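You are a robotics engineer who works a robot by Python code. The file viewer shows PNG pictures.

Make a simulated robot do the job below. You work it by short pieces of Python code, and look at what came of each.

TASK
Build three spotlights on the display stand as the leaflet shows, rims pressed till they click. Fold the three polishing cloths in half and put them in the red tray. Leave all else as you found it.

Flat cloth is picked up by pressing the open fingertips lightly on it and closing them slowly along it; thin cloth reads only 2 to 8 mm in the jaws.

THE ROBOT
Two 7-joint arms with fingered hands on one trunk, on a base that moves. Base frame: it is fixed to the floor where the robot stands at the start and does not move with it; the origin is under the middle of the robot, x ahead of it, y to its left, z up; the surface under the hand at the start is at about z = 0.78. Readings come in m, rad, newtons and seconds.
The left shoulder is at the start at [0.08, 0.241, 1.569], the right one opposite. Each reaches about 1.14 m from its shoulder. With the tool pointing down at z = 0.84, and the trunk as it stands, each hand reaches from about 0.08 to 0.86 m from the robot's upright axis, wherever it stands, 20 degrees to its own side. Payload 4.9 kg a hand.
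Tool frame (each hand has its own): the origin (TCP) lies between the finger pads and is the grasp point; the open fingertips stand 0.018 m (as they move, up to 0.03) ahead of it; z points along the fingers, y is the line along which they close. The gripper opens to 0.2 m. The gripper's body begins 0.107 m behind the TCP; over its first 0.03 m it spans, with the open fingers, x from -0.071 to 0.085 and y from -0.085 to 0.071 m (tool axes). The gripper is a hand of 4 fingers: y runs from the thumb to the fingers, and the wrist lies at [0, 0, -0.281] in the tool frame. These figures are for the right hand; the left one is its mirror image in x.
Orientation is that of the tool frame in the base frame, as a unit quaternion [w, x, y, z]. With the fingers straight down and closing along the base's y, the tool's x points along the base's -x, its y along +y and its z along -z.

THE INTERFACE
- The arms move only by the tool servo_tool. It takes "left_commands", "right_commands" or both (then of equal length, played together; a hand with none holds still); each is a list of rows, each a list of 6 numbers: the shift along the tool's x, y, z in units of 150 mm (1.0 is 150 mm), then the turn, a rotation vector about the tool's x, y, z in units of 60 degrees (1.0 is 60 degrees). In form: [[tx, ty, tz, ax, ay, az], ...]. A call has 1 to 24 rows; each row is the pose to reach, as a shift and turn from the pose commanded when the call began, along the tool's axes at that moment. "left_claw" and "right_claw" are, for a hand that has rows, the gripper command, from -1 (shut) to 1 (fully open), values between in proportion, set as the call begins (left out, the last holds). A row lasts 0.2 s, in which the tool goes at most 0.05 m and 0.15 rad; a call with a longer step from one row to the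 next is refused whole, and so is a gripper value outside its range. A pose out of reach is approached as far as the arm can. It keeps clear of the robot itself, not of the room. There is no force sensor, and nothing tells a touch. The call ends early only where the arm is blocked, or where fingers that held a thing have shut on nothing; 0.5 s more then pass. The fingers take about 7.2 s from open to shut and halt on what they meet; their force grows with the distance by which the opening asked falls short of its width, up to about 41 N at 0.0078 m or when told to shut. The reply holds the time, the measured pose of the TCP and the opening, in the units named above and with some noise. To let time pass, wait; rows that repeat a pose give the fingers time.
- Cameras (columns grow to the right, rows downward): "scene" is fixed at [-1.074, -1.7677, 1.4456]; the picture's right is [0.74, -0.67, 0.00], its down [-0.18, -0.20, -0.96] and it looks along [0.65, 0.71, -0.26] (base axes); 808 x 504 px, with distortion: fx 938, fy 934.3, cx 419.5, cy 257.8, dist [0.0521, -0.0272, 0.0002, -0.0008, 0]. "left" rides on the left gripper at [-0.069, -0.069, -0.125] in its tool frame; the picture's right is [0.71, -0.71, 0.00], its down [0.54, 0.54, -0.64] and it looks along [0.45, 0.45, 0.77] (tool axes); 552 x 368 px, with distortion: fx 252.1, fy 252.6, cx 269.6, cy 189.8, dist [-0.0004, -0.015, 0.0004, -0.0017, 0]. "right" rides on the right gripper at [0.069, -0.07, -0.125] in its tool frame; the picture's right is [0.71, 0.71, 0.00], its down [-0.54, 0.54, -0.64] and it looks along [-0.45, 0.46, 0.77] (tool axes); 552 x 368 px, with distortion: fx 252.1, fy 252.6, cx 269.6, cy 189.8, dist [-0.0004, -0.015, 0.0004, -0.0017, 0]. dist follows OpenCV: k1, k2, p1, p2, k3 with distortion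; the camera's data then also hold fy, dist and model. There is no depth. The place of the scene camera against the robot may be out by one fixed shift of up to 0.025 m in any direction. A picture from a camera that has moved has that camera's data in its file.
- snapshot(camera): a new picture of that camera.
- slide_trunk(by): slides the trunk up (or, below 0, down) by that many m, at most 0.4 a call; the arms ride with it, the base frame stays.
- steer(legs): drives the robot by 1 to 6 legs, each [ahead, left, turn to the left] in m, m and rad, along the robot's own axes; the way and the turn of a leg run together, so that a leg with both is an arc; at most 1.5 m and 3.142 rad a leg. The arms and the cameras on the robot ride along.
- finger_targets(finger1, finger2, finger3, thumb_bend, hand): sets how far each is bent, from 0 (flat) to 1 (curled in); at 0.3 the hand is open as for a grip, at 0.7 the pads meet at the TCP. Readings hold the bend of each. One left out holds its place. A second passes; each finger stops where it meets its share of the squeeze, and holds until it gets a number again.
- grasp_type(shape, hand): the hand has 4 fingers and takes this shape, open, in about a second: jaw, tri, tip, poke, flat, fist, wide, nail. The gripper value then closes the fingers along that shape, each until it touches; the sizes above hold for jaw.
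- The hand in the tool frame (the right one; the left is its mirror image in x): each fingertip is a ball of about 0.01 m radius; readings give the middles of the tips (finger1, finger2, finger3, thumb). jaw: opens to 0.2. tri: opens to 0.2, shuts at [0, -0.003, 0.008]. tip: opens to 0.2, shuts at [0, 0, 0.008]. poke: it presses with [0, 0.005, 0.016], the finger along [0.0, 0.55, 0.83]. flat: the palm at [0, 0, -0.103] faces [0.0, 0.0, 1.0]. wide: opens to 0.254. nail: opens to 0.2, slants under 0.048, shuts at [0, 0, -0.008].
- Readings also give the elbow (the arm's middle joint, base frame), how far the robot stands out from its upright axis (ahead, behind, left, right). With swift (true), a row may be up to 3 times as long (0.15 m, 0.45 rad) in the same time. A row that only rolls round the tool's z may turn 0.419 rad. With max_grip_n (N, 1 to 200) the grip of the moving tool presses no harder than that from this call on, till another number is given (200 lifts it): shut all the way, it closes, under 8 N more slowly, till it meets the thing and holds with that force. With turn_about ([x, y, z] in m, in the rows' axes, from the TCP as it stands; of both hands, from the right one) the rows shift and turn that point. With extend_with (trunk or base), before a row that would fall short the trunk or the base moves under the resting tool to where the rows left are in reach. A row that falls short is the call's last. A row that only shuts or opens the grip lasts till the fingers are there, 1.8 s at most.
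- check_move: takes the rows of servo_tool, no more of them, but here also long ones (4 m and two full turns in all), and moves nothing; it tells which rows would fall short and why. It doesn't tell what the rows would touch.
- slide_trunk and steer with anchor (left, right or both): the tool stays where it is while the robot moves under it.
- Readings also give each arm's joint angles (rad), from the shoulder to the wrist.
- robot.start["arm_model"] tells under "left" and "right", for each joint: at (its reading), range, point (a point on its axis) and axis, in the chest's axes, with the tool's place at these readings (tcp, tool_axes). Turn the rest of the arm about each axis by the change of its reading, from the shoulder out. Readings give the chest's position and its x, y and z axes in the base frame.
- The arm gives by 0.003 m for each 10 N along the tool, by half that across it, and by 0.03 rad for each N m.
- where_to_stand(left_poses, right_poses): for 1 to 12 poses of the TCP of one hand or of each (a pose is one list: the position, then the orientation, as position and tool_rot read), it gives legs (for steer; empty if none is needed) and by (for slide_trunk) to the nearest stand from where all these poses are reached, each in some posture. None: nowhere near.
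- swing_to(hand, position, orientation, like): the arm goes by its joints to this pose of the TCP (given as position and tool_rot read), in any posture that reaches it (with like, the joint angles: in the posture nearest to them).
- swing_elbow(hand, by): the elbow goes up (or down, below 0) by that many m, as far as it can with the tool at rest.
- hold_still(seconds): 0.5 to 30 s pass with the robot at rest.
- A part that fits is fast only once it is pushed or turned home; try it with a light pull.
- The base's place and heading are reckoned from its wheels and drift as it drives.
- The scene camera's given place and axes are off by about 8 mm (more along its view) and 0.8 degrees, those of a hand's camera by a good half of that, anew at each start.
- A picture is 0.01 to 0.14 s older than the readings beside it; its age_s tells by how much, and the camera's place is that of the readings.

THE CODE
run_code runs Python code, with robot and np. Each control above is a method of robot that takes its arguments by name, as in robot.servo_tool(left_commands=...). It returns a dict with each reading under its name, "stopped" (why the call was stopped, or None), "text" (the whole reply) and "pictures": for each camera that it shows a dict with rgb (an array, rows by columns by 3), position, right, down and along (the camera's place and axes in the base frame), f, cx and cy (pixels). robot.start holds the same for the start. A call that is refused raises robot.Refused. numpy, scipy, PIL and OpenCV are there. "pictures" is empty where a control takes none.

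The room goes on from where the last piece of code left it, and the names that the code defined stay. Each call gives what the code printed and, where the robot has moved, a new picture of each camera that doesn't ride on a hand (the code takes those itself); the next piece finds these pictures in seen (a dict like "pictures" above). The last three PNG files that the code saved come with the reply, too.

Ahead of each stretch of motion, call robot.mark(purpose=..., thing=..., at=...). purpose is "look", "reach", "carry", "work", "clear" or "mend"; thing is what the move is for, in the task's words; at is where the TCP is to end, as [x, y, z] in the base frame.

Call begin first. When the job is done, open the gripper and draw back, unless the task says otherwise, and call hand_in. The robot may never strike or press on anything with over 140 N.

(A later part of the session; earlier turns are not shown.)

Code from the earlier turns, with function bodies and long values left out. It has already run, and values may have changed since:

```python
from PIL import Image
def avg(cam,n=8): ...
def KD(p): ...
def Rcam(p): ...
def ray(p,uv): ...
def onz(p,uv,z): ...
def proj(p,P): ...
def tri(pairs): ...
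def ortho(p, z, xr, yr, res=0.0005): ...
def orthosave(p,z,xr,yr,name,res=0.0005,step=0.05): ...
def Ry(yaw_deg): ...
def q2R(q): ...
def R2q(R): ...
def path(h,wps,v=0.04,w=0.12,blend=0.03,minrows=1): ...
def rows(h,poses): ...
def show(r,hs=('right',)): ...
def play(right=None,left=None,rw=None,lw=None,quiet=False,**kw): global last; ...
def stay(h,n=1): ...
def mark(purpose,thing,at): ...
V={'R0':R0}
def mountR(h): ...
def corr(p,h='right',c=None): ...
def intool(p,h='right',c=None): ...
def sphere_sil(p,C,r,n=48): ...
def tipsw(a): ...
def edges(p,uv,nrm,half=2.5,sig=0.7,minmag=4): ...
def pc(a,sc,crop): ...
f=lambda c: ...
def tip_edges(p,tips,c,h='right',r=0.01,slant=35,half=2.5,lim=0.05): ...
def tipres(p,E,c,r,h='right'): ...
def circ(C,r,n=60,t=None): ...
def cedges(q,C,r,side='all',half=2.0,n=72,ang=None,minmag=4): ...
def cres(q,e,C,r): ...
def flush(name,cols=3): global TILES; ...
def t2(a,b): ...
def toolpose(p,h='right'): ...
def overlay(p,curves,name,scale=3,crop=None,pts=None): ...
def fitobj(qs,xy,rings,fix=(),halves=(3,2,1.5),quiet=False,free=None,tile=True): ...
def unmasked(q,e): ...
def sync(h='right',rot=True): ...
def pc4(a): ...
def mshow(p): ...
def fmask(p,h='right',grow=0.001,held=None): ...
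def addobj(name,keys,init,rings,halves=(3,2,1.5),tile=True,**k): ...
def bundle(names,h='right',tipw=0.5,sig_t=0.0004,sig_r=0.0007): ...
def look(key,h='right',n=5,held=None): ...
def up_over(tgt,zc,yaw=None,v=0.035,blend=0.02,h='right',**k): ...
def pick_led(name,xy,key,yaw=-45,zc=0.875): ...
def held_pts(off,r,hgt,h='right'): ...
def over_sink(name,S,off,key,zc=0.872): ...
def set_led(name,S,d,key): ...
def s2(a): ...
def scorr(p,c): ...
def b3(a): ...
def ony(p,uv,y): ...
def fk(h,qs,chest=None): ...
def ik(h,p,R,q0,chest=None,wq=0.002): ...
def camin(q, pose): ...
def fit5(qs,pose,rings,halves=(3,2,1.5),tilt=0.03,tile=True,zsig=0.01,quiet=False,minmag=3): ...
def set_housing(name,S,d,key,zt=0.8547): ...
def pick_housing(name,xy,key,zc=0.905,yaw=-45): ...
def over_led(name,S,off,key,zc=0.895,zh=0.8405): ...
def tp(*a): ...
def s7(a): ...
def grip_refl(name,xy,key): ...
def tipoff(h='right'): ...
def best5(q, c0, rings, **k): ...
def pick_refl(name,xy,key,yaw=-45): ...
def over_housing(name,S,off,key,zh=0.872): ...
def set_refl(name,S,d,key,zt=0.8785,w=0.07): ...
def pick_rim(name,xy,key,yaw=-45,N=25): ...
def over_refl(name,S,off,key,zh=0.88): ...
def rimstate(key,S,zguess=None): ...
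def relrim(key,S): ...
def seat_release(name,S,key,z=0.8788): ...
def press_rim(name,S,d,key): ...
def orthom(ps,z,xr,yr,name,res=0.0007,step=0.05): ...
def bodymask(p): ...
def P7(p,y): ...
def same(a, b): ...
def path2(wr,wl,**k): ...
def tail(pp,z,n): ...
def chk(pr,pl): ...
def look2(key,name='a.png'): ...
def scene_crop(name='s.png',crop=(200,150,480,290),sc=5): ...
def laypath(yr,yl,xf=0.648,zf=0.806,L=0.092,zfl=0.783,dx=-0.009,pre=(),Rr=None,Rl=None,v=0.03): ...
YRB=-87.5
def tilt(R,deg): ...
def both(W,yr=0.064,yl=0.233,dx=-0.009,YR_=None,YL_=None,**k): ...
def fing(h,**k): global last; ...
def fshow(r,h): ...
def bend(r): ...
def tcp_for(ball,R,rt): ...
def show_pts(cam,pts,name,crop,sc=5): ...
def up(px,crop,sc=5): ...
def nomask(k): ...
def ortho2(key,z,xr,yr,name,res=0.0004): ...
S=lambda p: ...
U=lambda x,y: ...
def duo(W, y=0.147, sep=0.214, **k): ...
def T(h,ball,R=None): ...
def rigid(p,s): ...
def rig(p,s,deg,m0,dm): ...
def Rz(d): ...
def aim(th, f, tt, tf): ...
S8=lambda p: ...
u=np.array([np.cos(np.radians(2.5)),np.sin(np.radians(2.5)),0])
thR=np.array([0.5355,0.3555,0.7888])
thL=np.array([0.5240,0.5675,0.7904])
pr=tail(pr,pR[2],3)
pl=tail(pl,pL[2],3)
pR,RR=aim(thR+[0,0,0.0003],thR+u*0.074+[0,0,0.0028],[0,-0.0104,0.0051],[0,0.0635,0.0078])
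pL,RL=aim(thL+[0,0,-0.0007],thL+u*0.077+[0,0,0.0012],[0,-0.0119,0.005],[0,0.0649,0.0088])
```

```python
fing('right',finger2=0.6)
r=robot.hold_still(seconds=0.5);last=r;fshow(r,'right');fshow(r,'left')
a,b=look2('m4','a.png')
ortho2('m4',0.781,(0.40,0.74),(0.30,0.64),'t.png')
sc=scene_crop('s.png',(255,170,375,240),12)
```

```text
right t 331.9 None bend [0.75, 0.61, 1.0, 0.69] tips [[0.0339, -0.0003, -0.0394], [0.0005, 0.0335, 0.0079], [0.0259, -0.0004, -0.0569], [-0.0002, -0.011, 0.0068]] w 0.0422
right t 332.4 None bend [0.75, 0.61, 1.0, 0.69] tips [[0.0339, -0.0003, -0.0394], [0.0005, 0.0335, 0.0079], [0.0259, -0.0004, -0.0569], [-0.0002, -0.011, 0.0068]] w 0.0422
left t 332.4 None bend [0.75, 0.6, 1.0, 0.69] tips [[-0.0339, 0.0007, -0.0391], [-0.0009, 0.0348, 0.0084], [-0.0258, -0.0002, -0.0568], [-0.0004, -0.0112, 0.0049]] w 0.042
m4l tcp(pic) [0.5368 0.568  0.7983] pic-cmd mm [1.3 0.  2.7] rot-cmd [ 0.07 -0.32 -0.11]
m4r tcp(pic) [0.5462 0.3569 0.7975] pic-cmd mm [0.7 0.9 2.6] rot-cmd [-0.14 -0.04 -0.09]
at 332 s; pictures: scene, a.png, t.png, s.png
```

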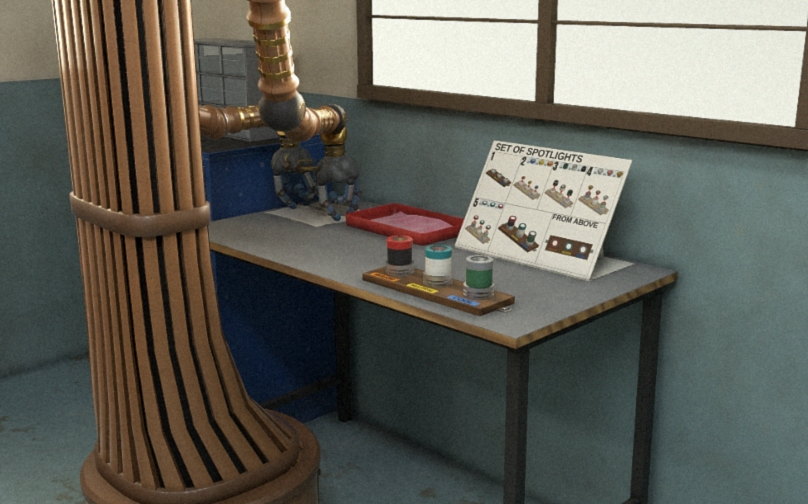

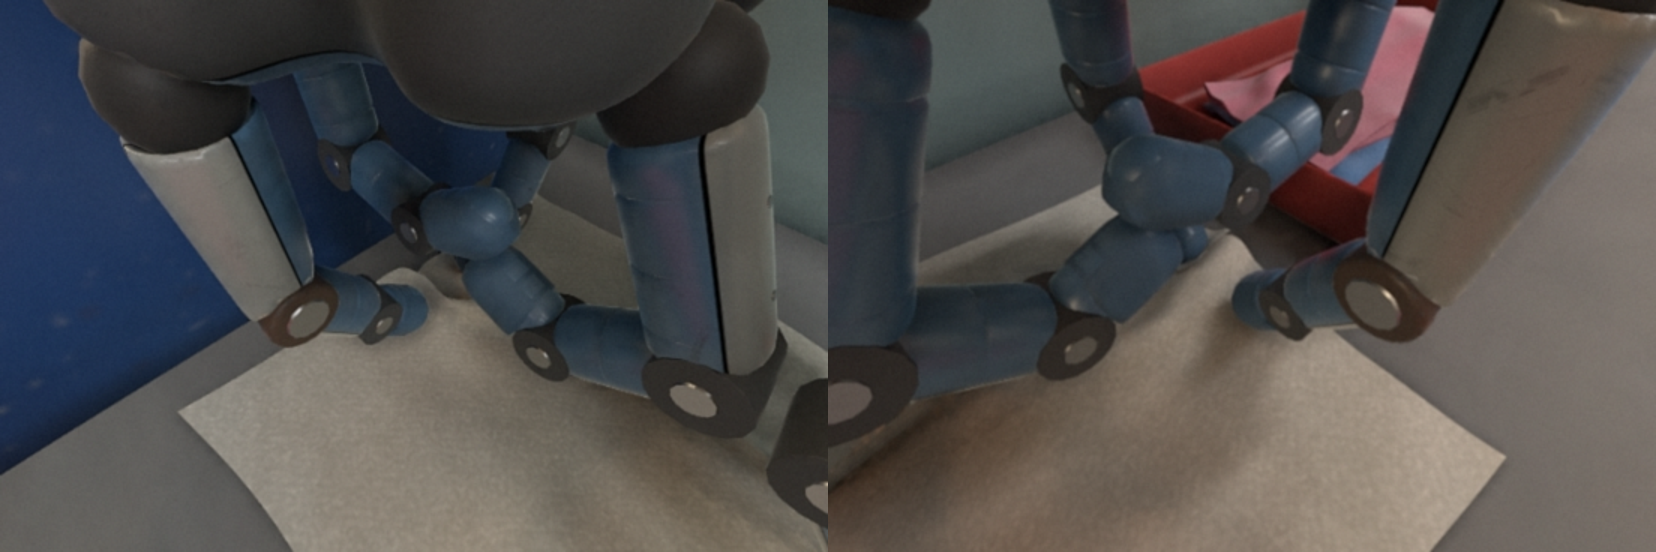

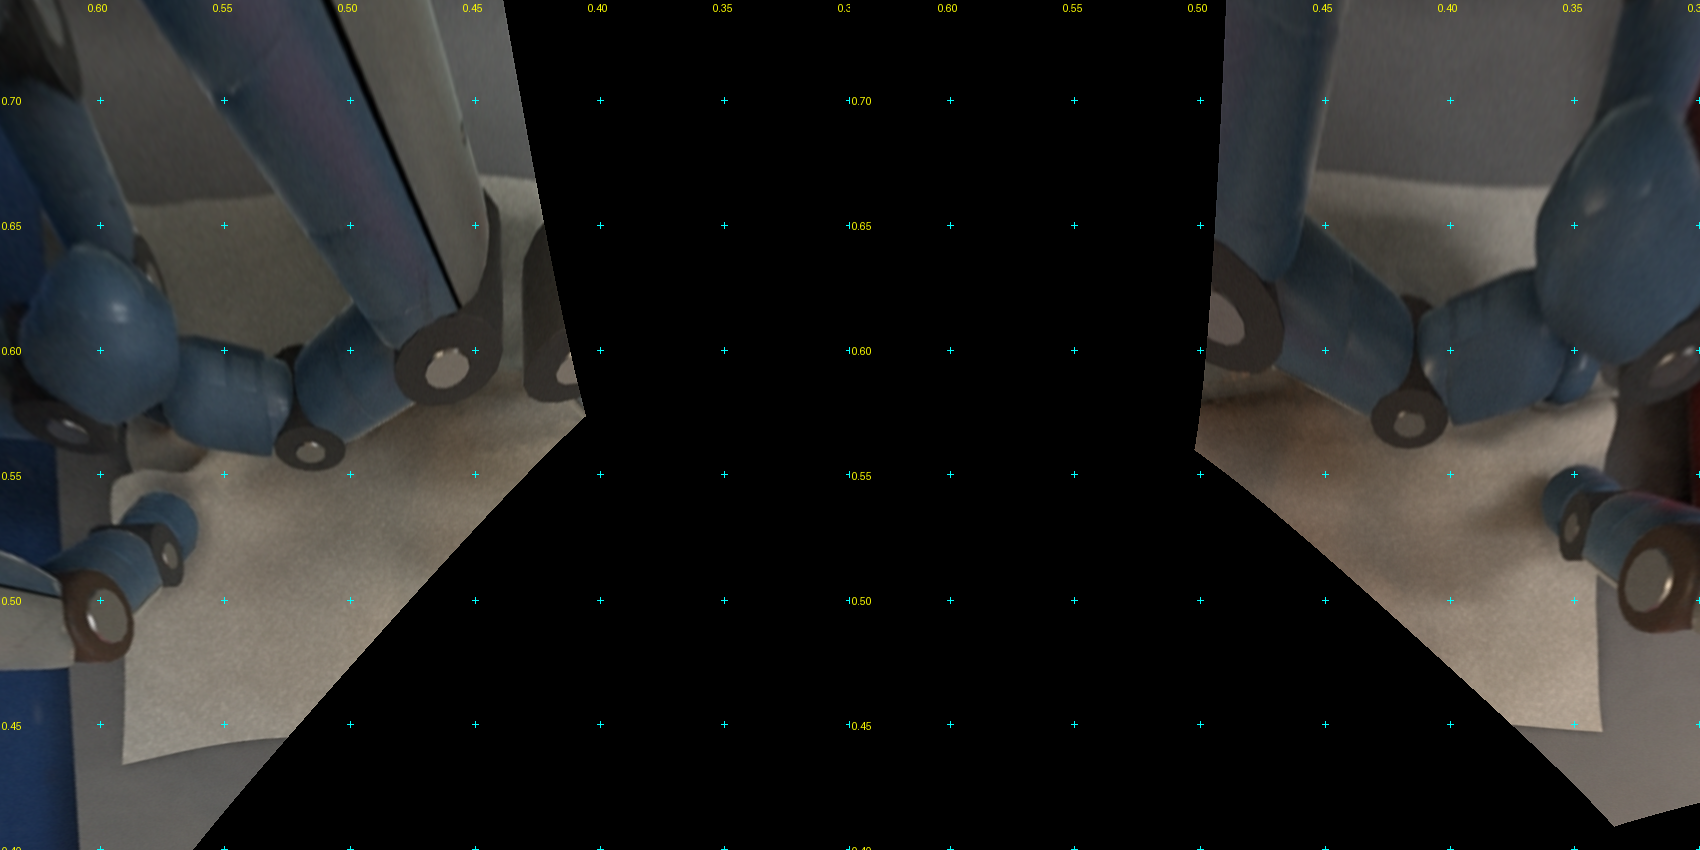

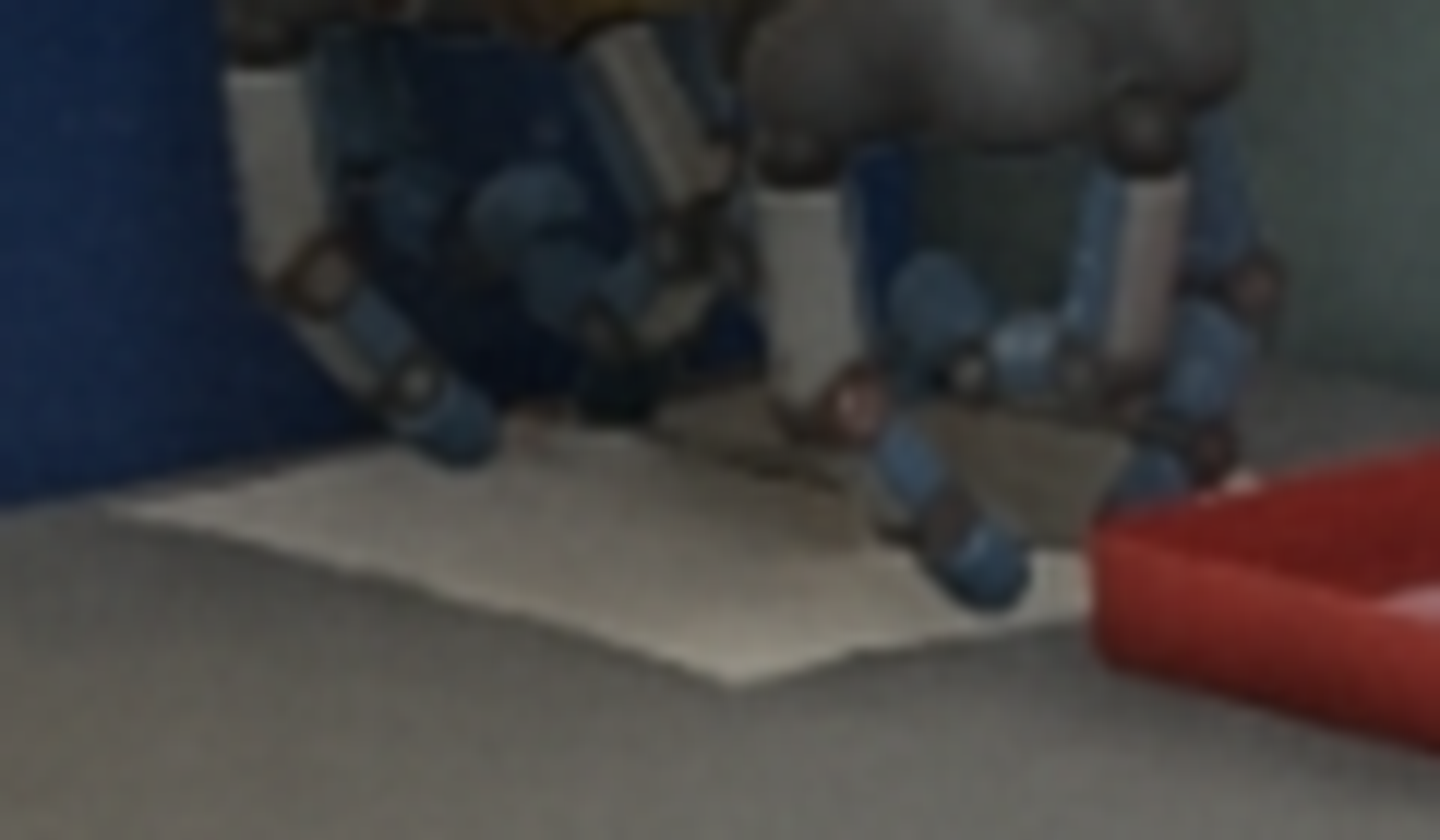

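```python
fing('left',finger2=0.73)
fing('right',finger2=0.73)
r=robot.hold_still(seconds=0.8);last=r;fshow(r,'right');fshow(r,'left')
a,b=look2('m5','a.png')
ortho2('m5',0.781,(0.40,0.74),(0.30,0.64),'t.png')
im=Image.new('RGB',(1800,900))
for i,(k,c) in enumerate((('m5l',(220,140,340,260)),('m5r',(210,130,330,250)))):
    im.paste(Image.fromarray(V[k]['rgb']).rotate(180).crop(c).resize((900,900),Image.BICUBIC),(900*i,0))
im.save('b.png')
```

```text
left t 333.7 None bend [0.75, 0.65, 1.0, 0.69] tips [[-0.0339, 0.0007, -0.0391], [0.0001, 0.018, 0.0117], [-0.0258, -0.0002, -0.0568], [0.0, -0.0147, 0.0068]] w 0.0438
right t 334.8 None bend [0.75, 0.71, 1.0, 0.69] tips [[0.0339, -0.0003, -0.0394], [0.0012, 0.0095, 0.0072], [0.0259, -0.0004, -0.0569], [-0.0002, -0.011, 0.0068]] w 0.0422
right t 335.7 None bend [0.75, 0.71, 1.0, 0.69] tips [[0.0339, -0.0003, -0.0394], [0.0015, 0.0074, 0.0056], [0.0259, -0.0004, -0.0569], [-0.0002, -0.011, 0.0068]] w 0.0424
left t 335.7 None bend [0.75, 0.66, 1.0, 0.69] tips [[-0.0339, 0.0007, -0.0391], [-0.0005, 0.0165, 0.0105], [-0.0258, -0.0002, -0.0568], [0.0, -0.0147, 0.0068]] w 0.0438
m5l tcp(pic) [0.5391 0.5681 0.8012] pic-cmd mm [3.6 0.1 5.7] rot-cmd [ 0.1  -0.95 -0.12]
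m5r tcp(pic) [0.547  0.357  0.7981] pic-cmd mm [1.5 1.  3.2] rot-cmd [-0.07 -0.14 -0.11]
at 336 s; pictures: scene, a.png, t.png, b.png
```

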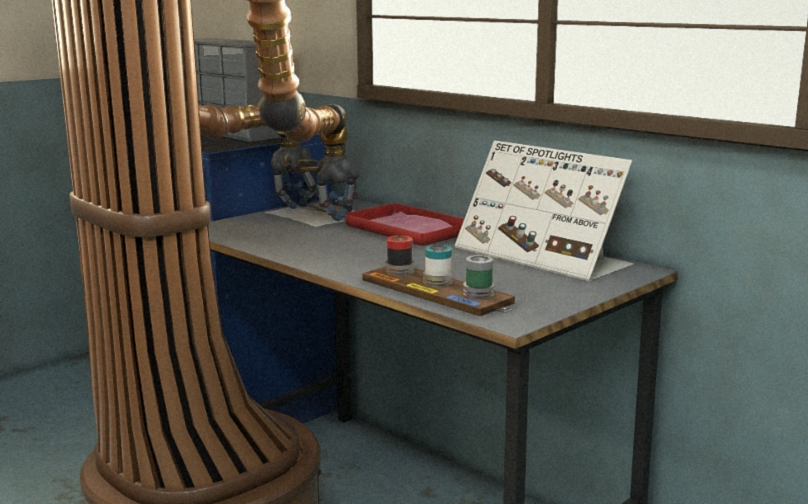

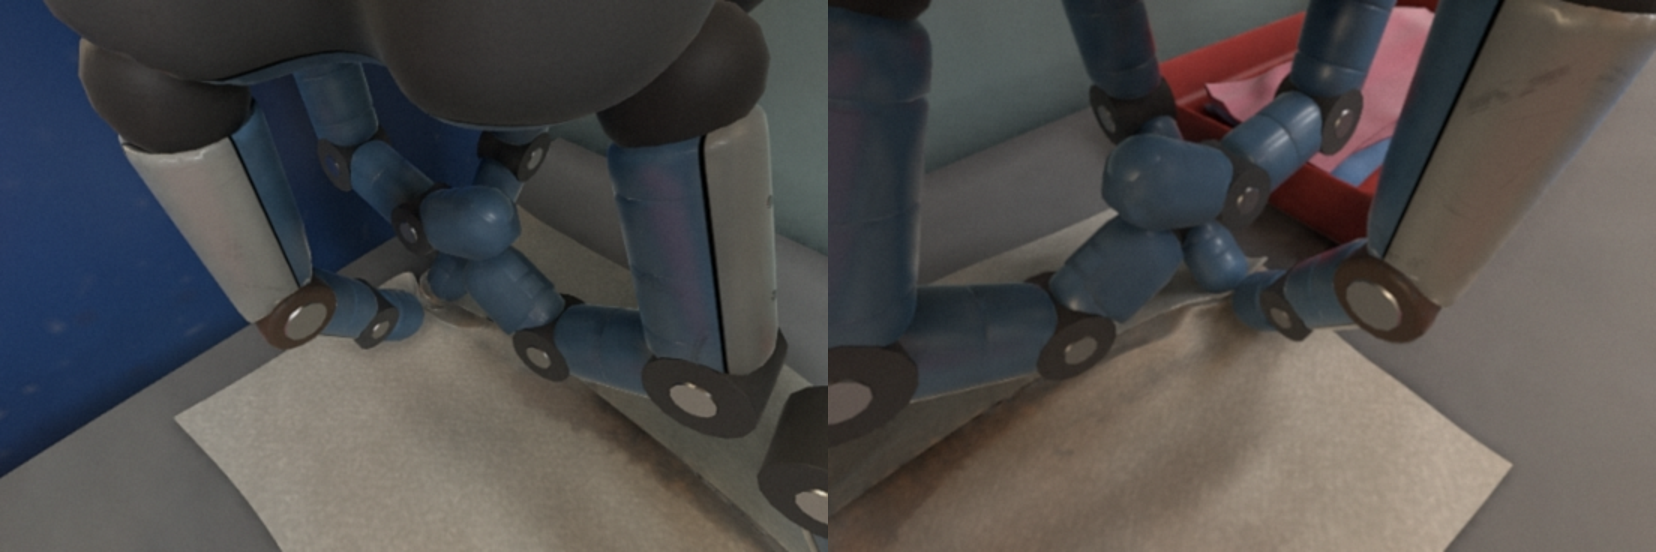

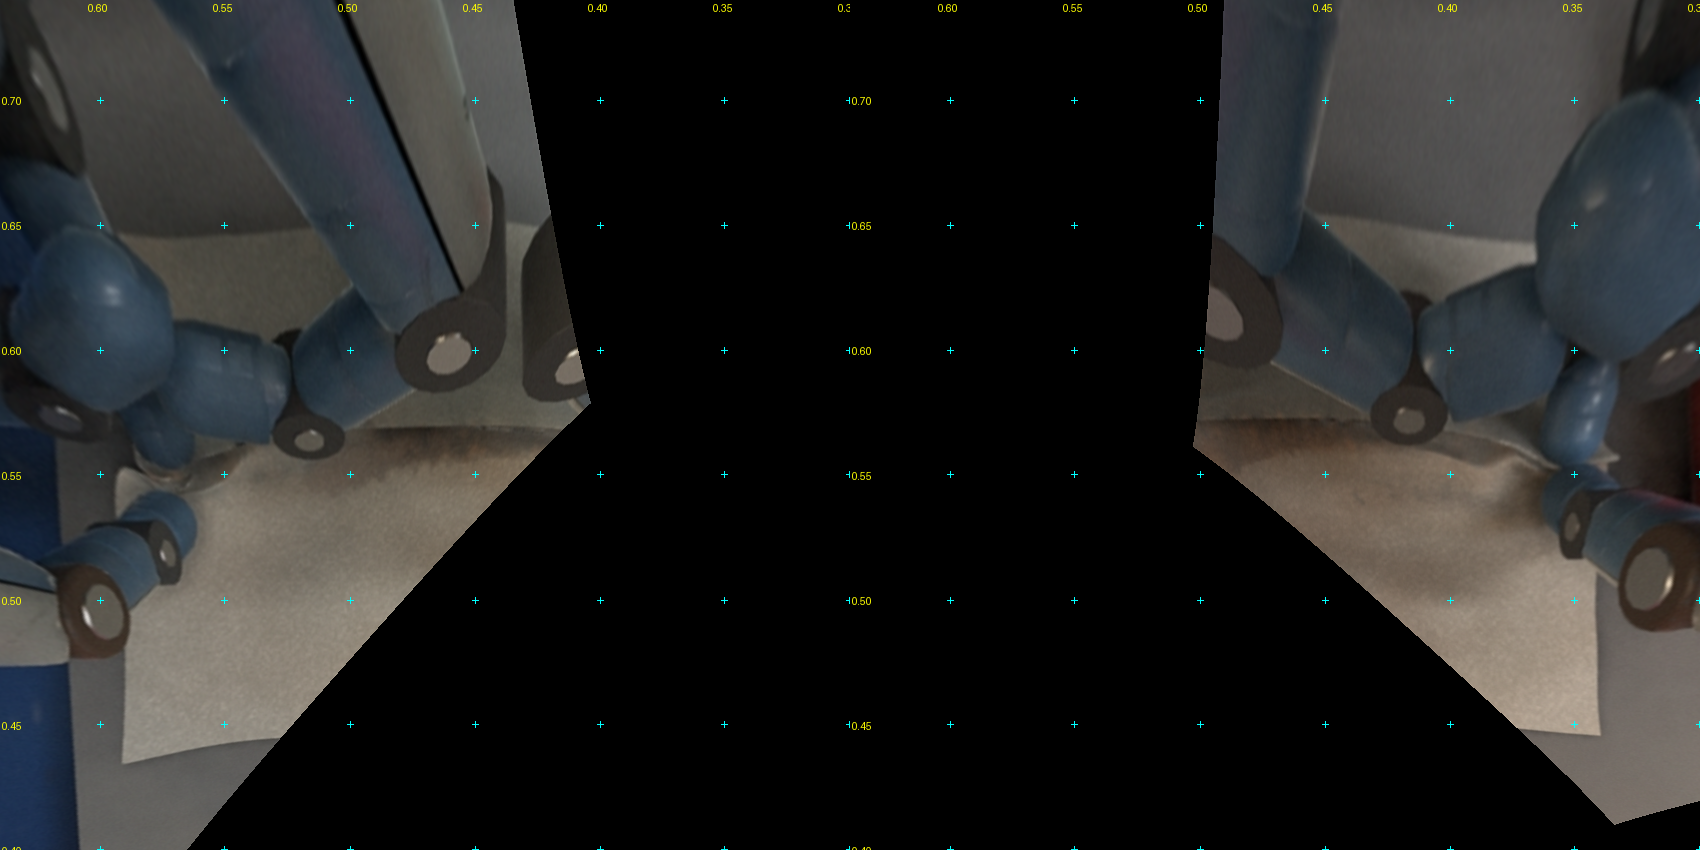

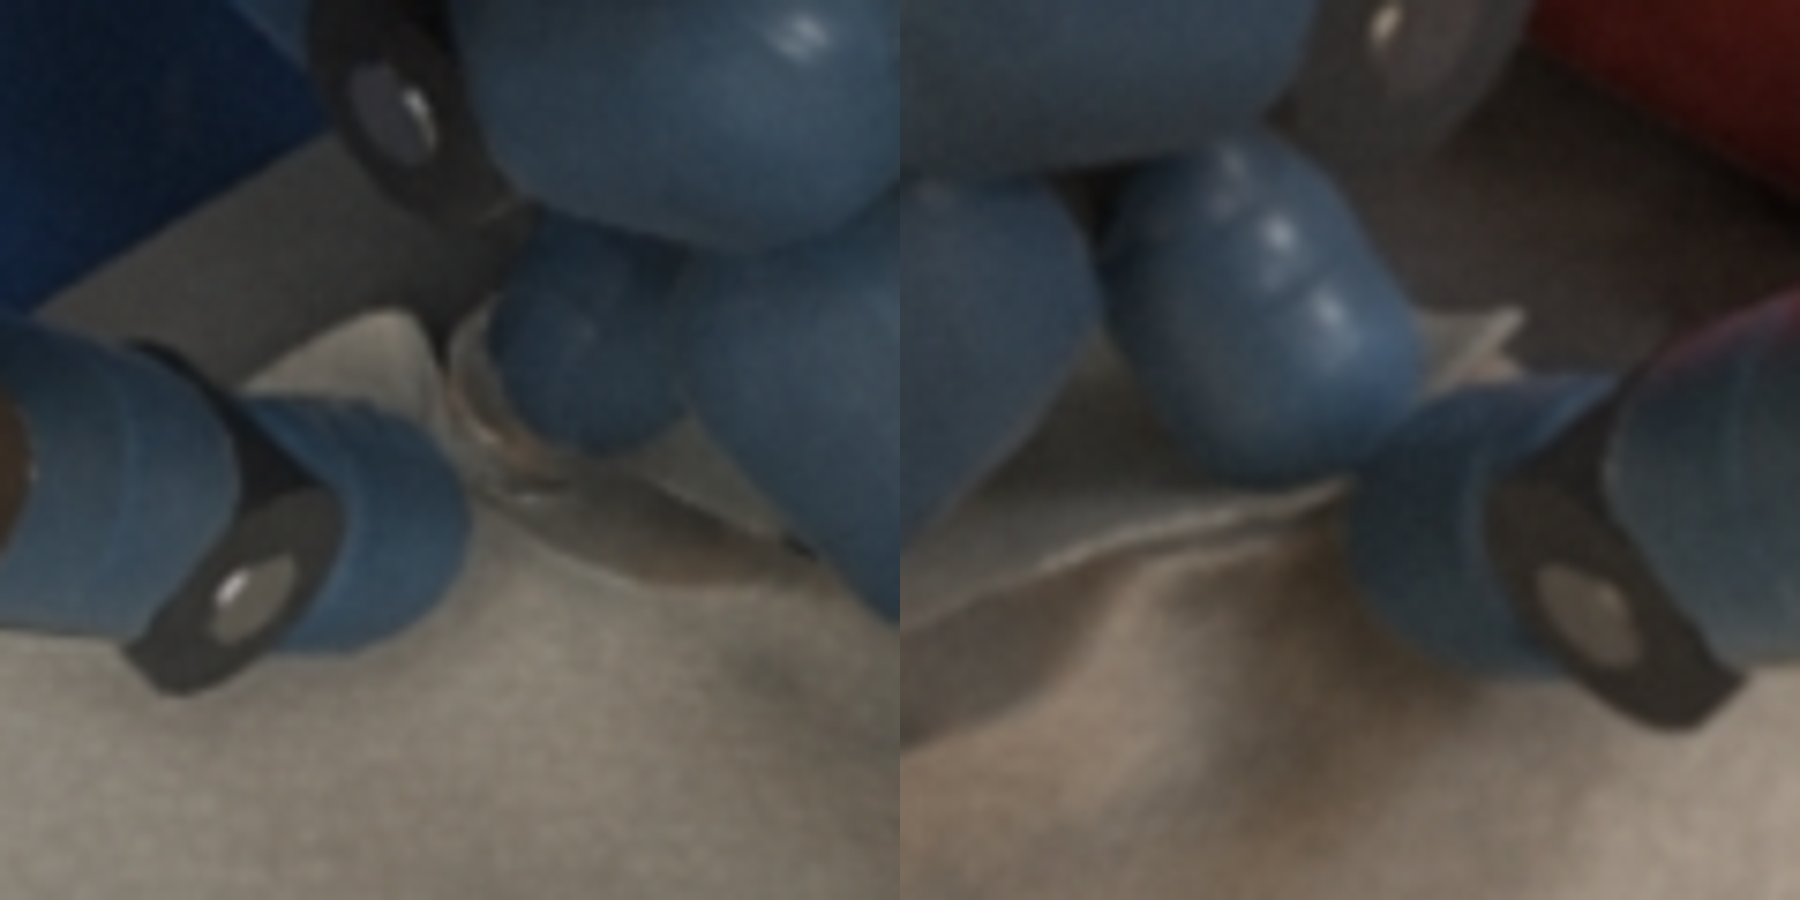

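```python
pL,RL=aim(thL+[0,0,0.0012],thL+u*0.077+[0,0,0.0045],[0,-0.0119,0.005],[0,0.0649,0.0088])
play(left=[(pL,RL)],quiet=True)
fing('left',finger2=0.73)
a,b=look2('m6','a.png')
im=Image.new('RGB',(1800,900))
for i,(k,c) in enumerate((('m6l',(220,140,340,260)),('m6r',(210,130,330,250)))):
    im.paste(Image.fromarray(V[k]['rgb']).rotate(180).crop(c).resize((900,900),Image.BICUBIC),(900*i,0))
im.save('b.png')
ortho2('m6',0.781,(0.40,0.74),(0.30,0.64),'t.png')
```

```text
left t 337.6 None bend [0.75, 0.71, 1.0, 0.69] tips [[-0.0339, 0.0007, -0.0391], [0.0004, 0.0082, 0.0061], [-0.0258, -0.0002, -0.0568], [-0.0004, -0.0125, 0.0067]] w 0.0432
m6l tcp(pic) [0.5359 0.5677 0.7995] pic-cmd mm [ 0.6 -0.3  1.9] rot-cmd [-0.03  0.07 -0.13]
m6r tcp(pic) [0.5471 0.357  0.7981] pic-cmd mm [1.6 1.  3.2] rot-cmd [-0.09 -0.14 -0.11]
at 338 s; pictures: scene, a.png, b.png, t.png
```

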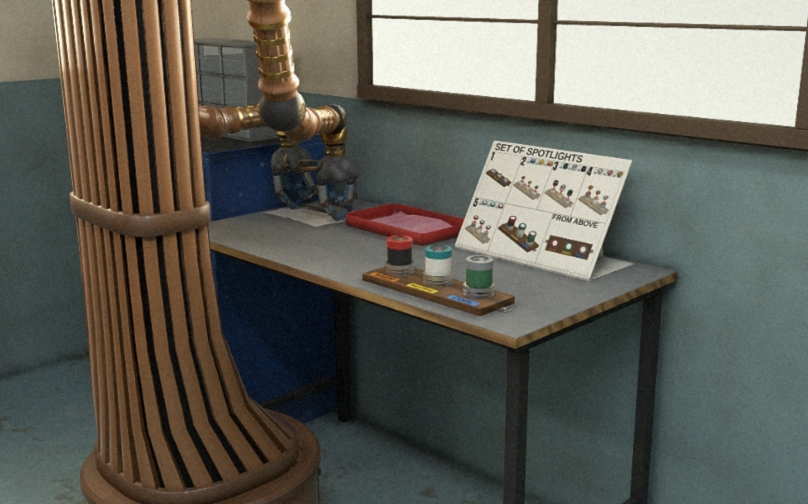

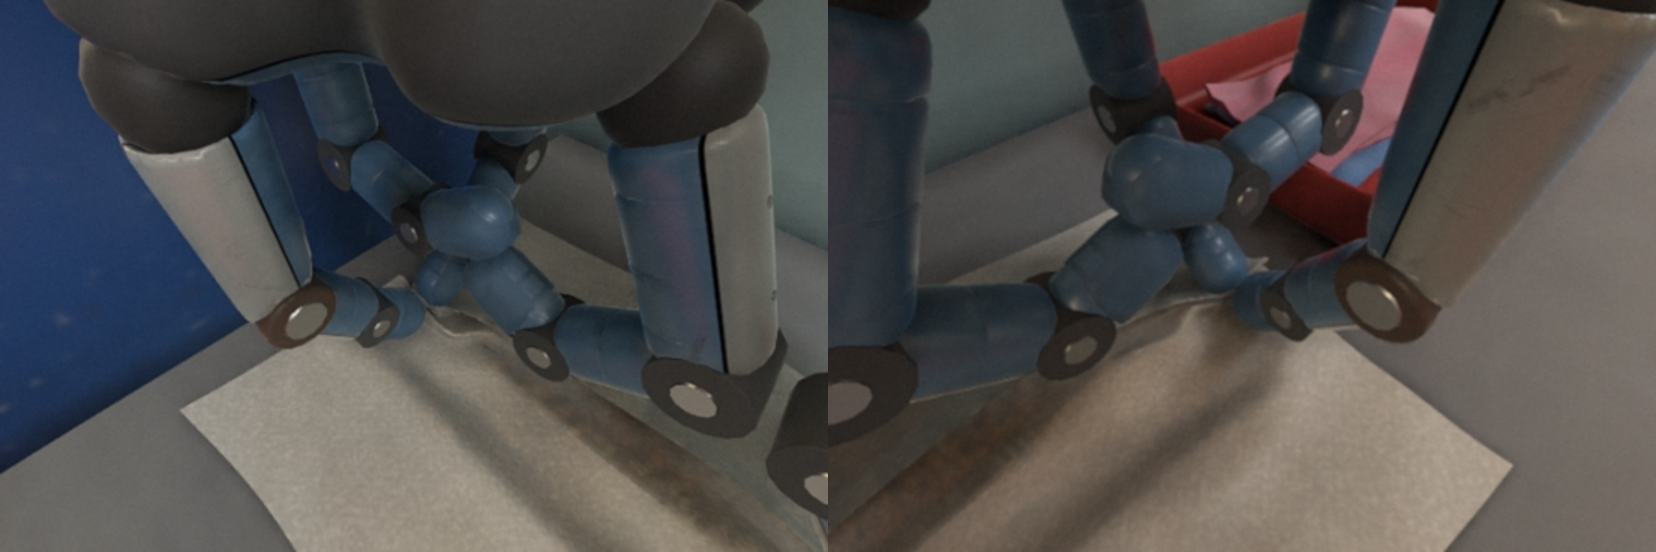

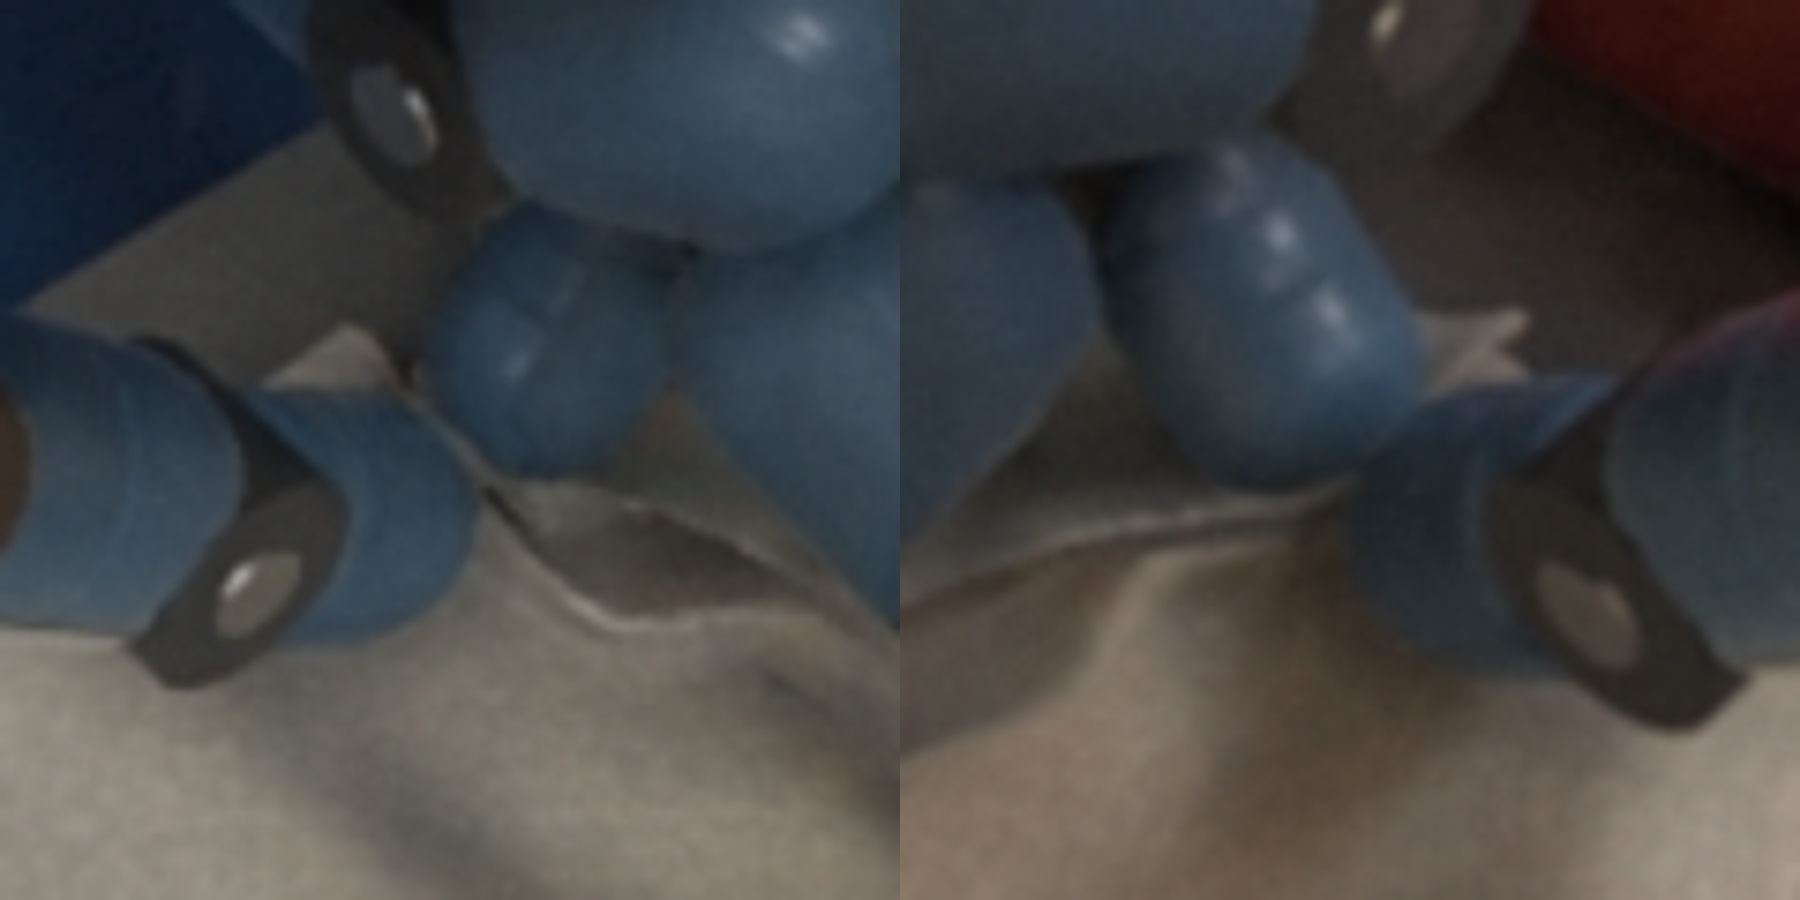

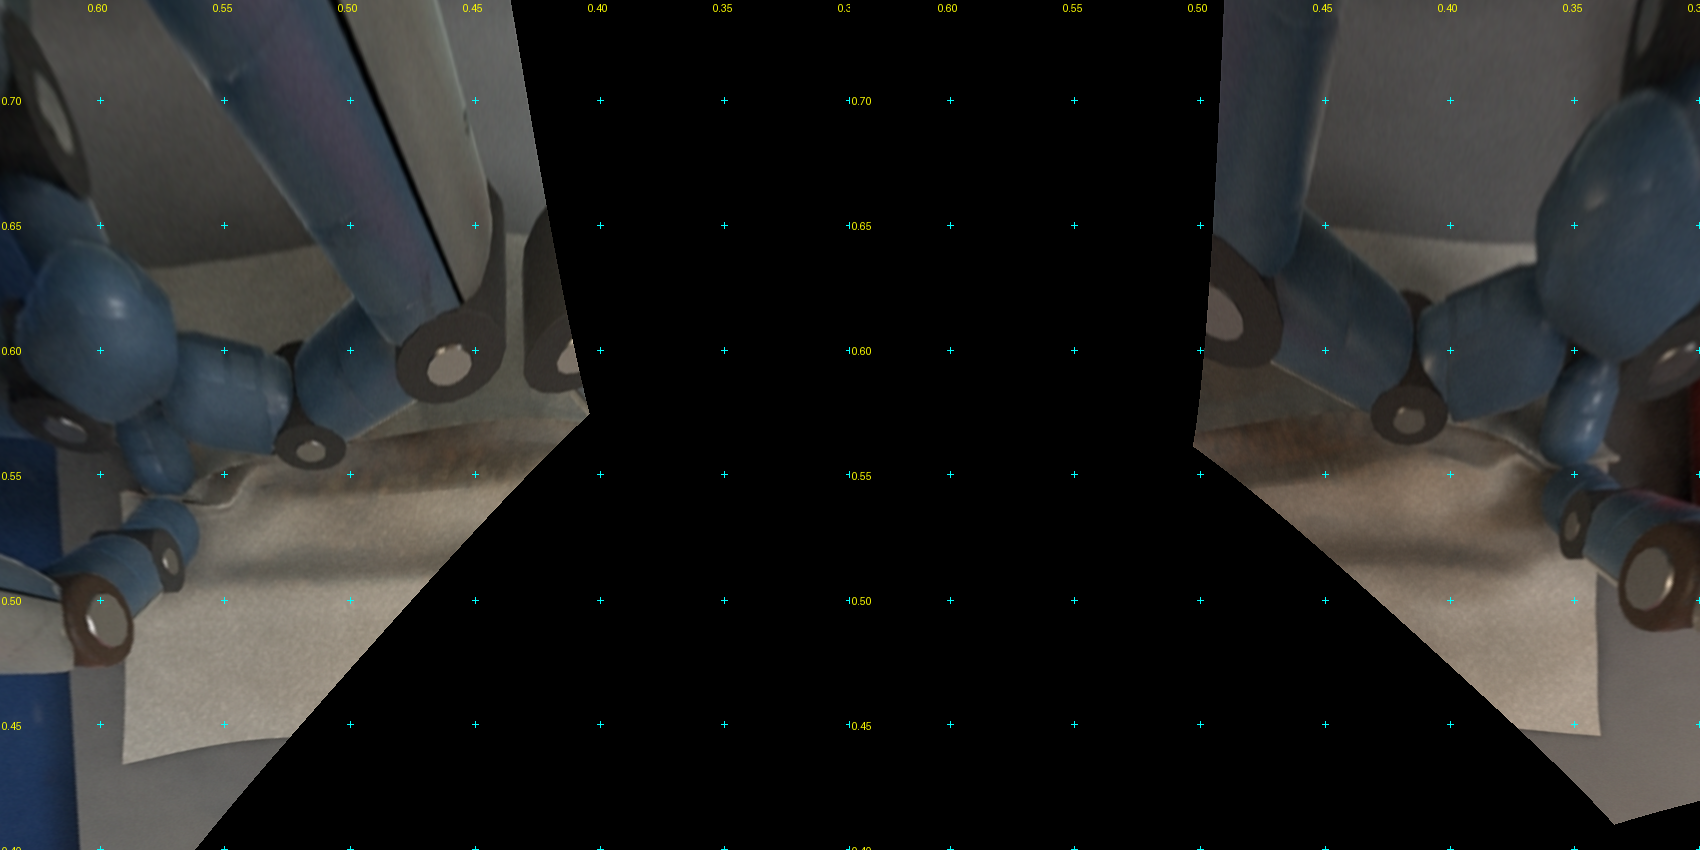

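```python
fing('left',thumb_bend=0.72)
fing('right',thumb_bend=0.72)
mark('carry','beige polishing cloth',pR+[0,0,0.055])
pr,pl=path2([(pR+[0,0,0.056],Ry(YRB))],[(pL+[0,-0.001,0.055],Ry(YRB))],v=0.012)
play(right=pr,left=pl)
a,b=look2('m7','a.png')
ortho2('m7',0.781,(0.40,0.74),(0.30,0.64),'t.png')
sc=scene_crop('s.png',(255,160,375,240),12)
```

```text
left t 338.5 None bend [0.75, 0.7, 1.0, 0.7] tips [[-0.0339, 0.0007, -0.0391], [0.0001, 0.0104, 0.0069], [-0.0258, -0.0002, -0.0568], [0.0003, -0.0099, 0.008]] w 0.0437
right t 339.5 None bend [0.75, 0.71, 1.0, 0.7] tips [[0.0339, -0.0003, -0.0394], [0.0003, 0.0096, 0.008], [0.0259, -0.0004, -0.0569], [-0.0002, -0.0087, 0.0064]] w 0.043
right t 341.2 pos [0.5448 0.3571 0.8524] err mm [-0.7  1.2  1.5] rot err deg [0.08 0.08 0.01] w 0.0431 stop None
   tips [[0.0339, -0.0003, -0.0394], [0.0003, 0.0096, 0.008], [0.0259, -0.0004, -0.0569], [-0.0002, -0.0087, 0.0064]] bend [0.75, 0.71, 1.0, 0.71]
left t 341.2 pos [0.5355 0.5673 0.8528] err mm [0.1 0.3 0.1] rot err deg [ 0.09 -0.24 -0.07] w 0.0437 stop None
   tips [[-0.0339, 0.0007, -0.0391], [0.0001, 0.0104, 0.0069], [-0.0258, -0.0002, -0.0568], [0.0003, -0.0099, 0.008]] bend [0.75, 0.7, 1.0, 0.7]
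m7l tcp(pic) [0.5353 0.5673 0.8532] pic-cmd mm [-0.1  0.3  0.5] rot-cmd [-0.01 -0.24 -0.19]
m7r tcp(pic) [0.546  0.3562 0.8518] pic-cmd mm [0.5 0.3 0.9] rot-cmd [0.02 0.03 0.02]
at 341 s; pictures: scene, a.png, t.png, s.png
```

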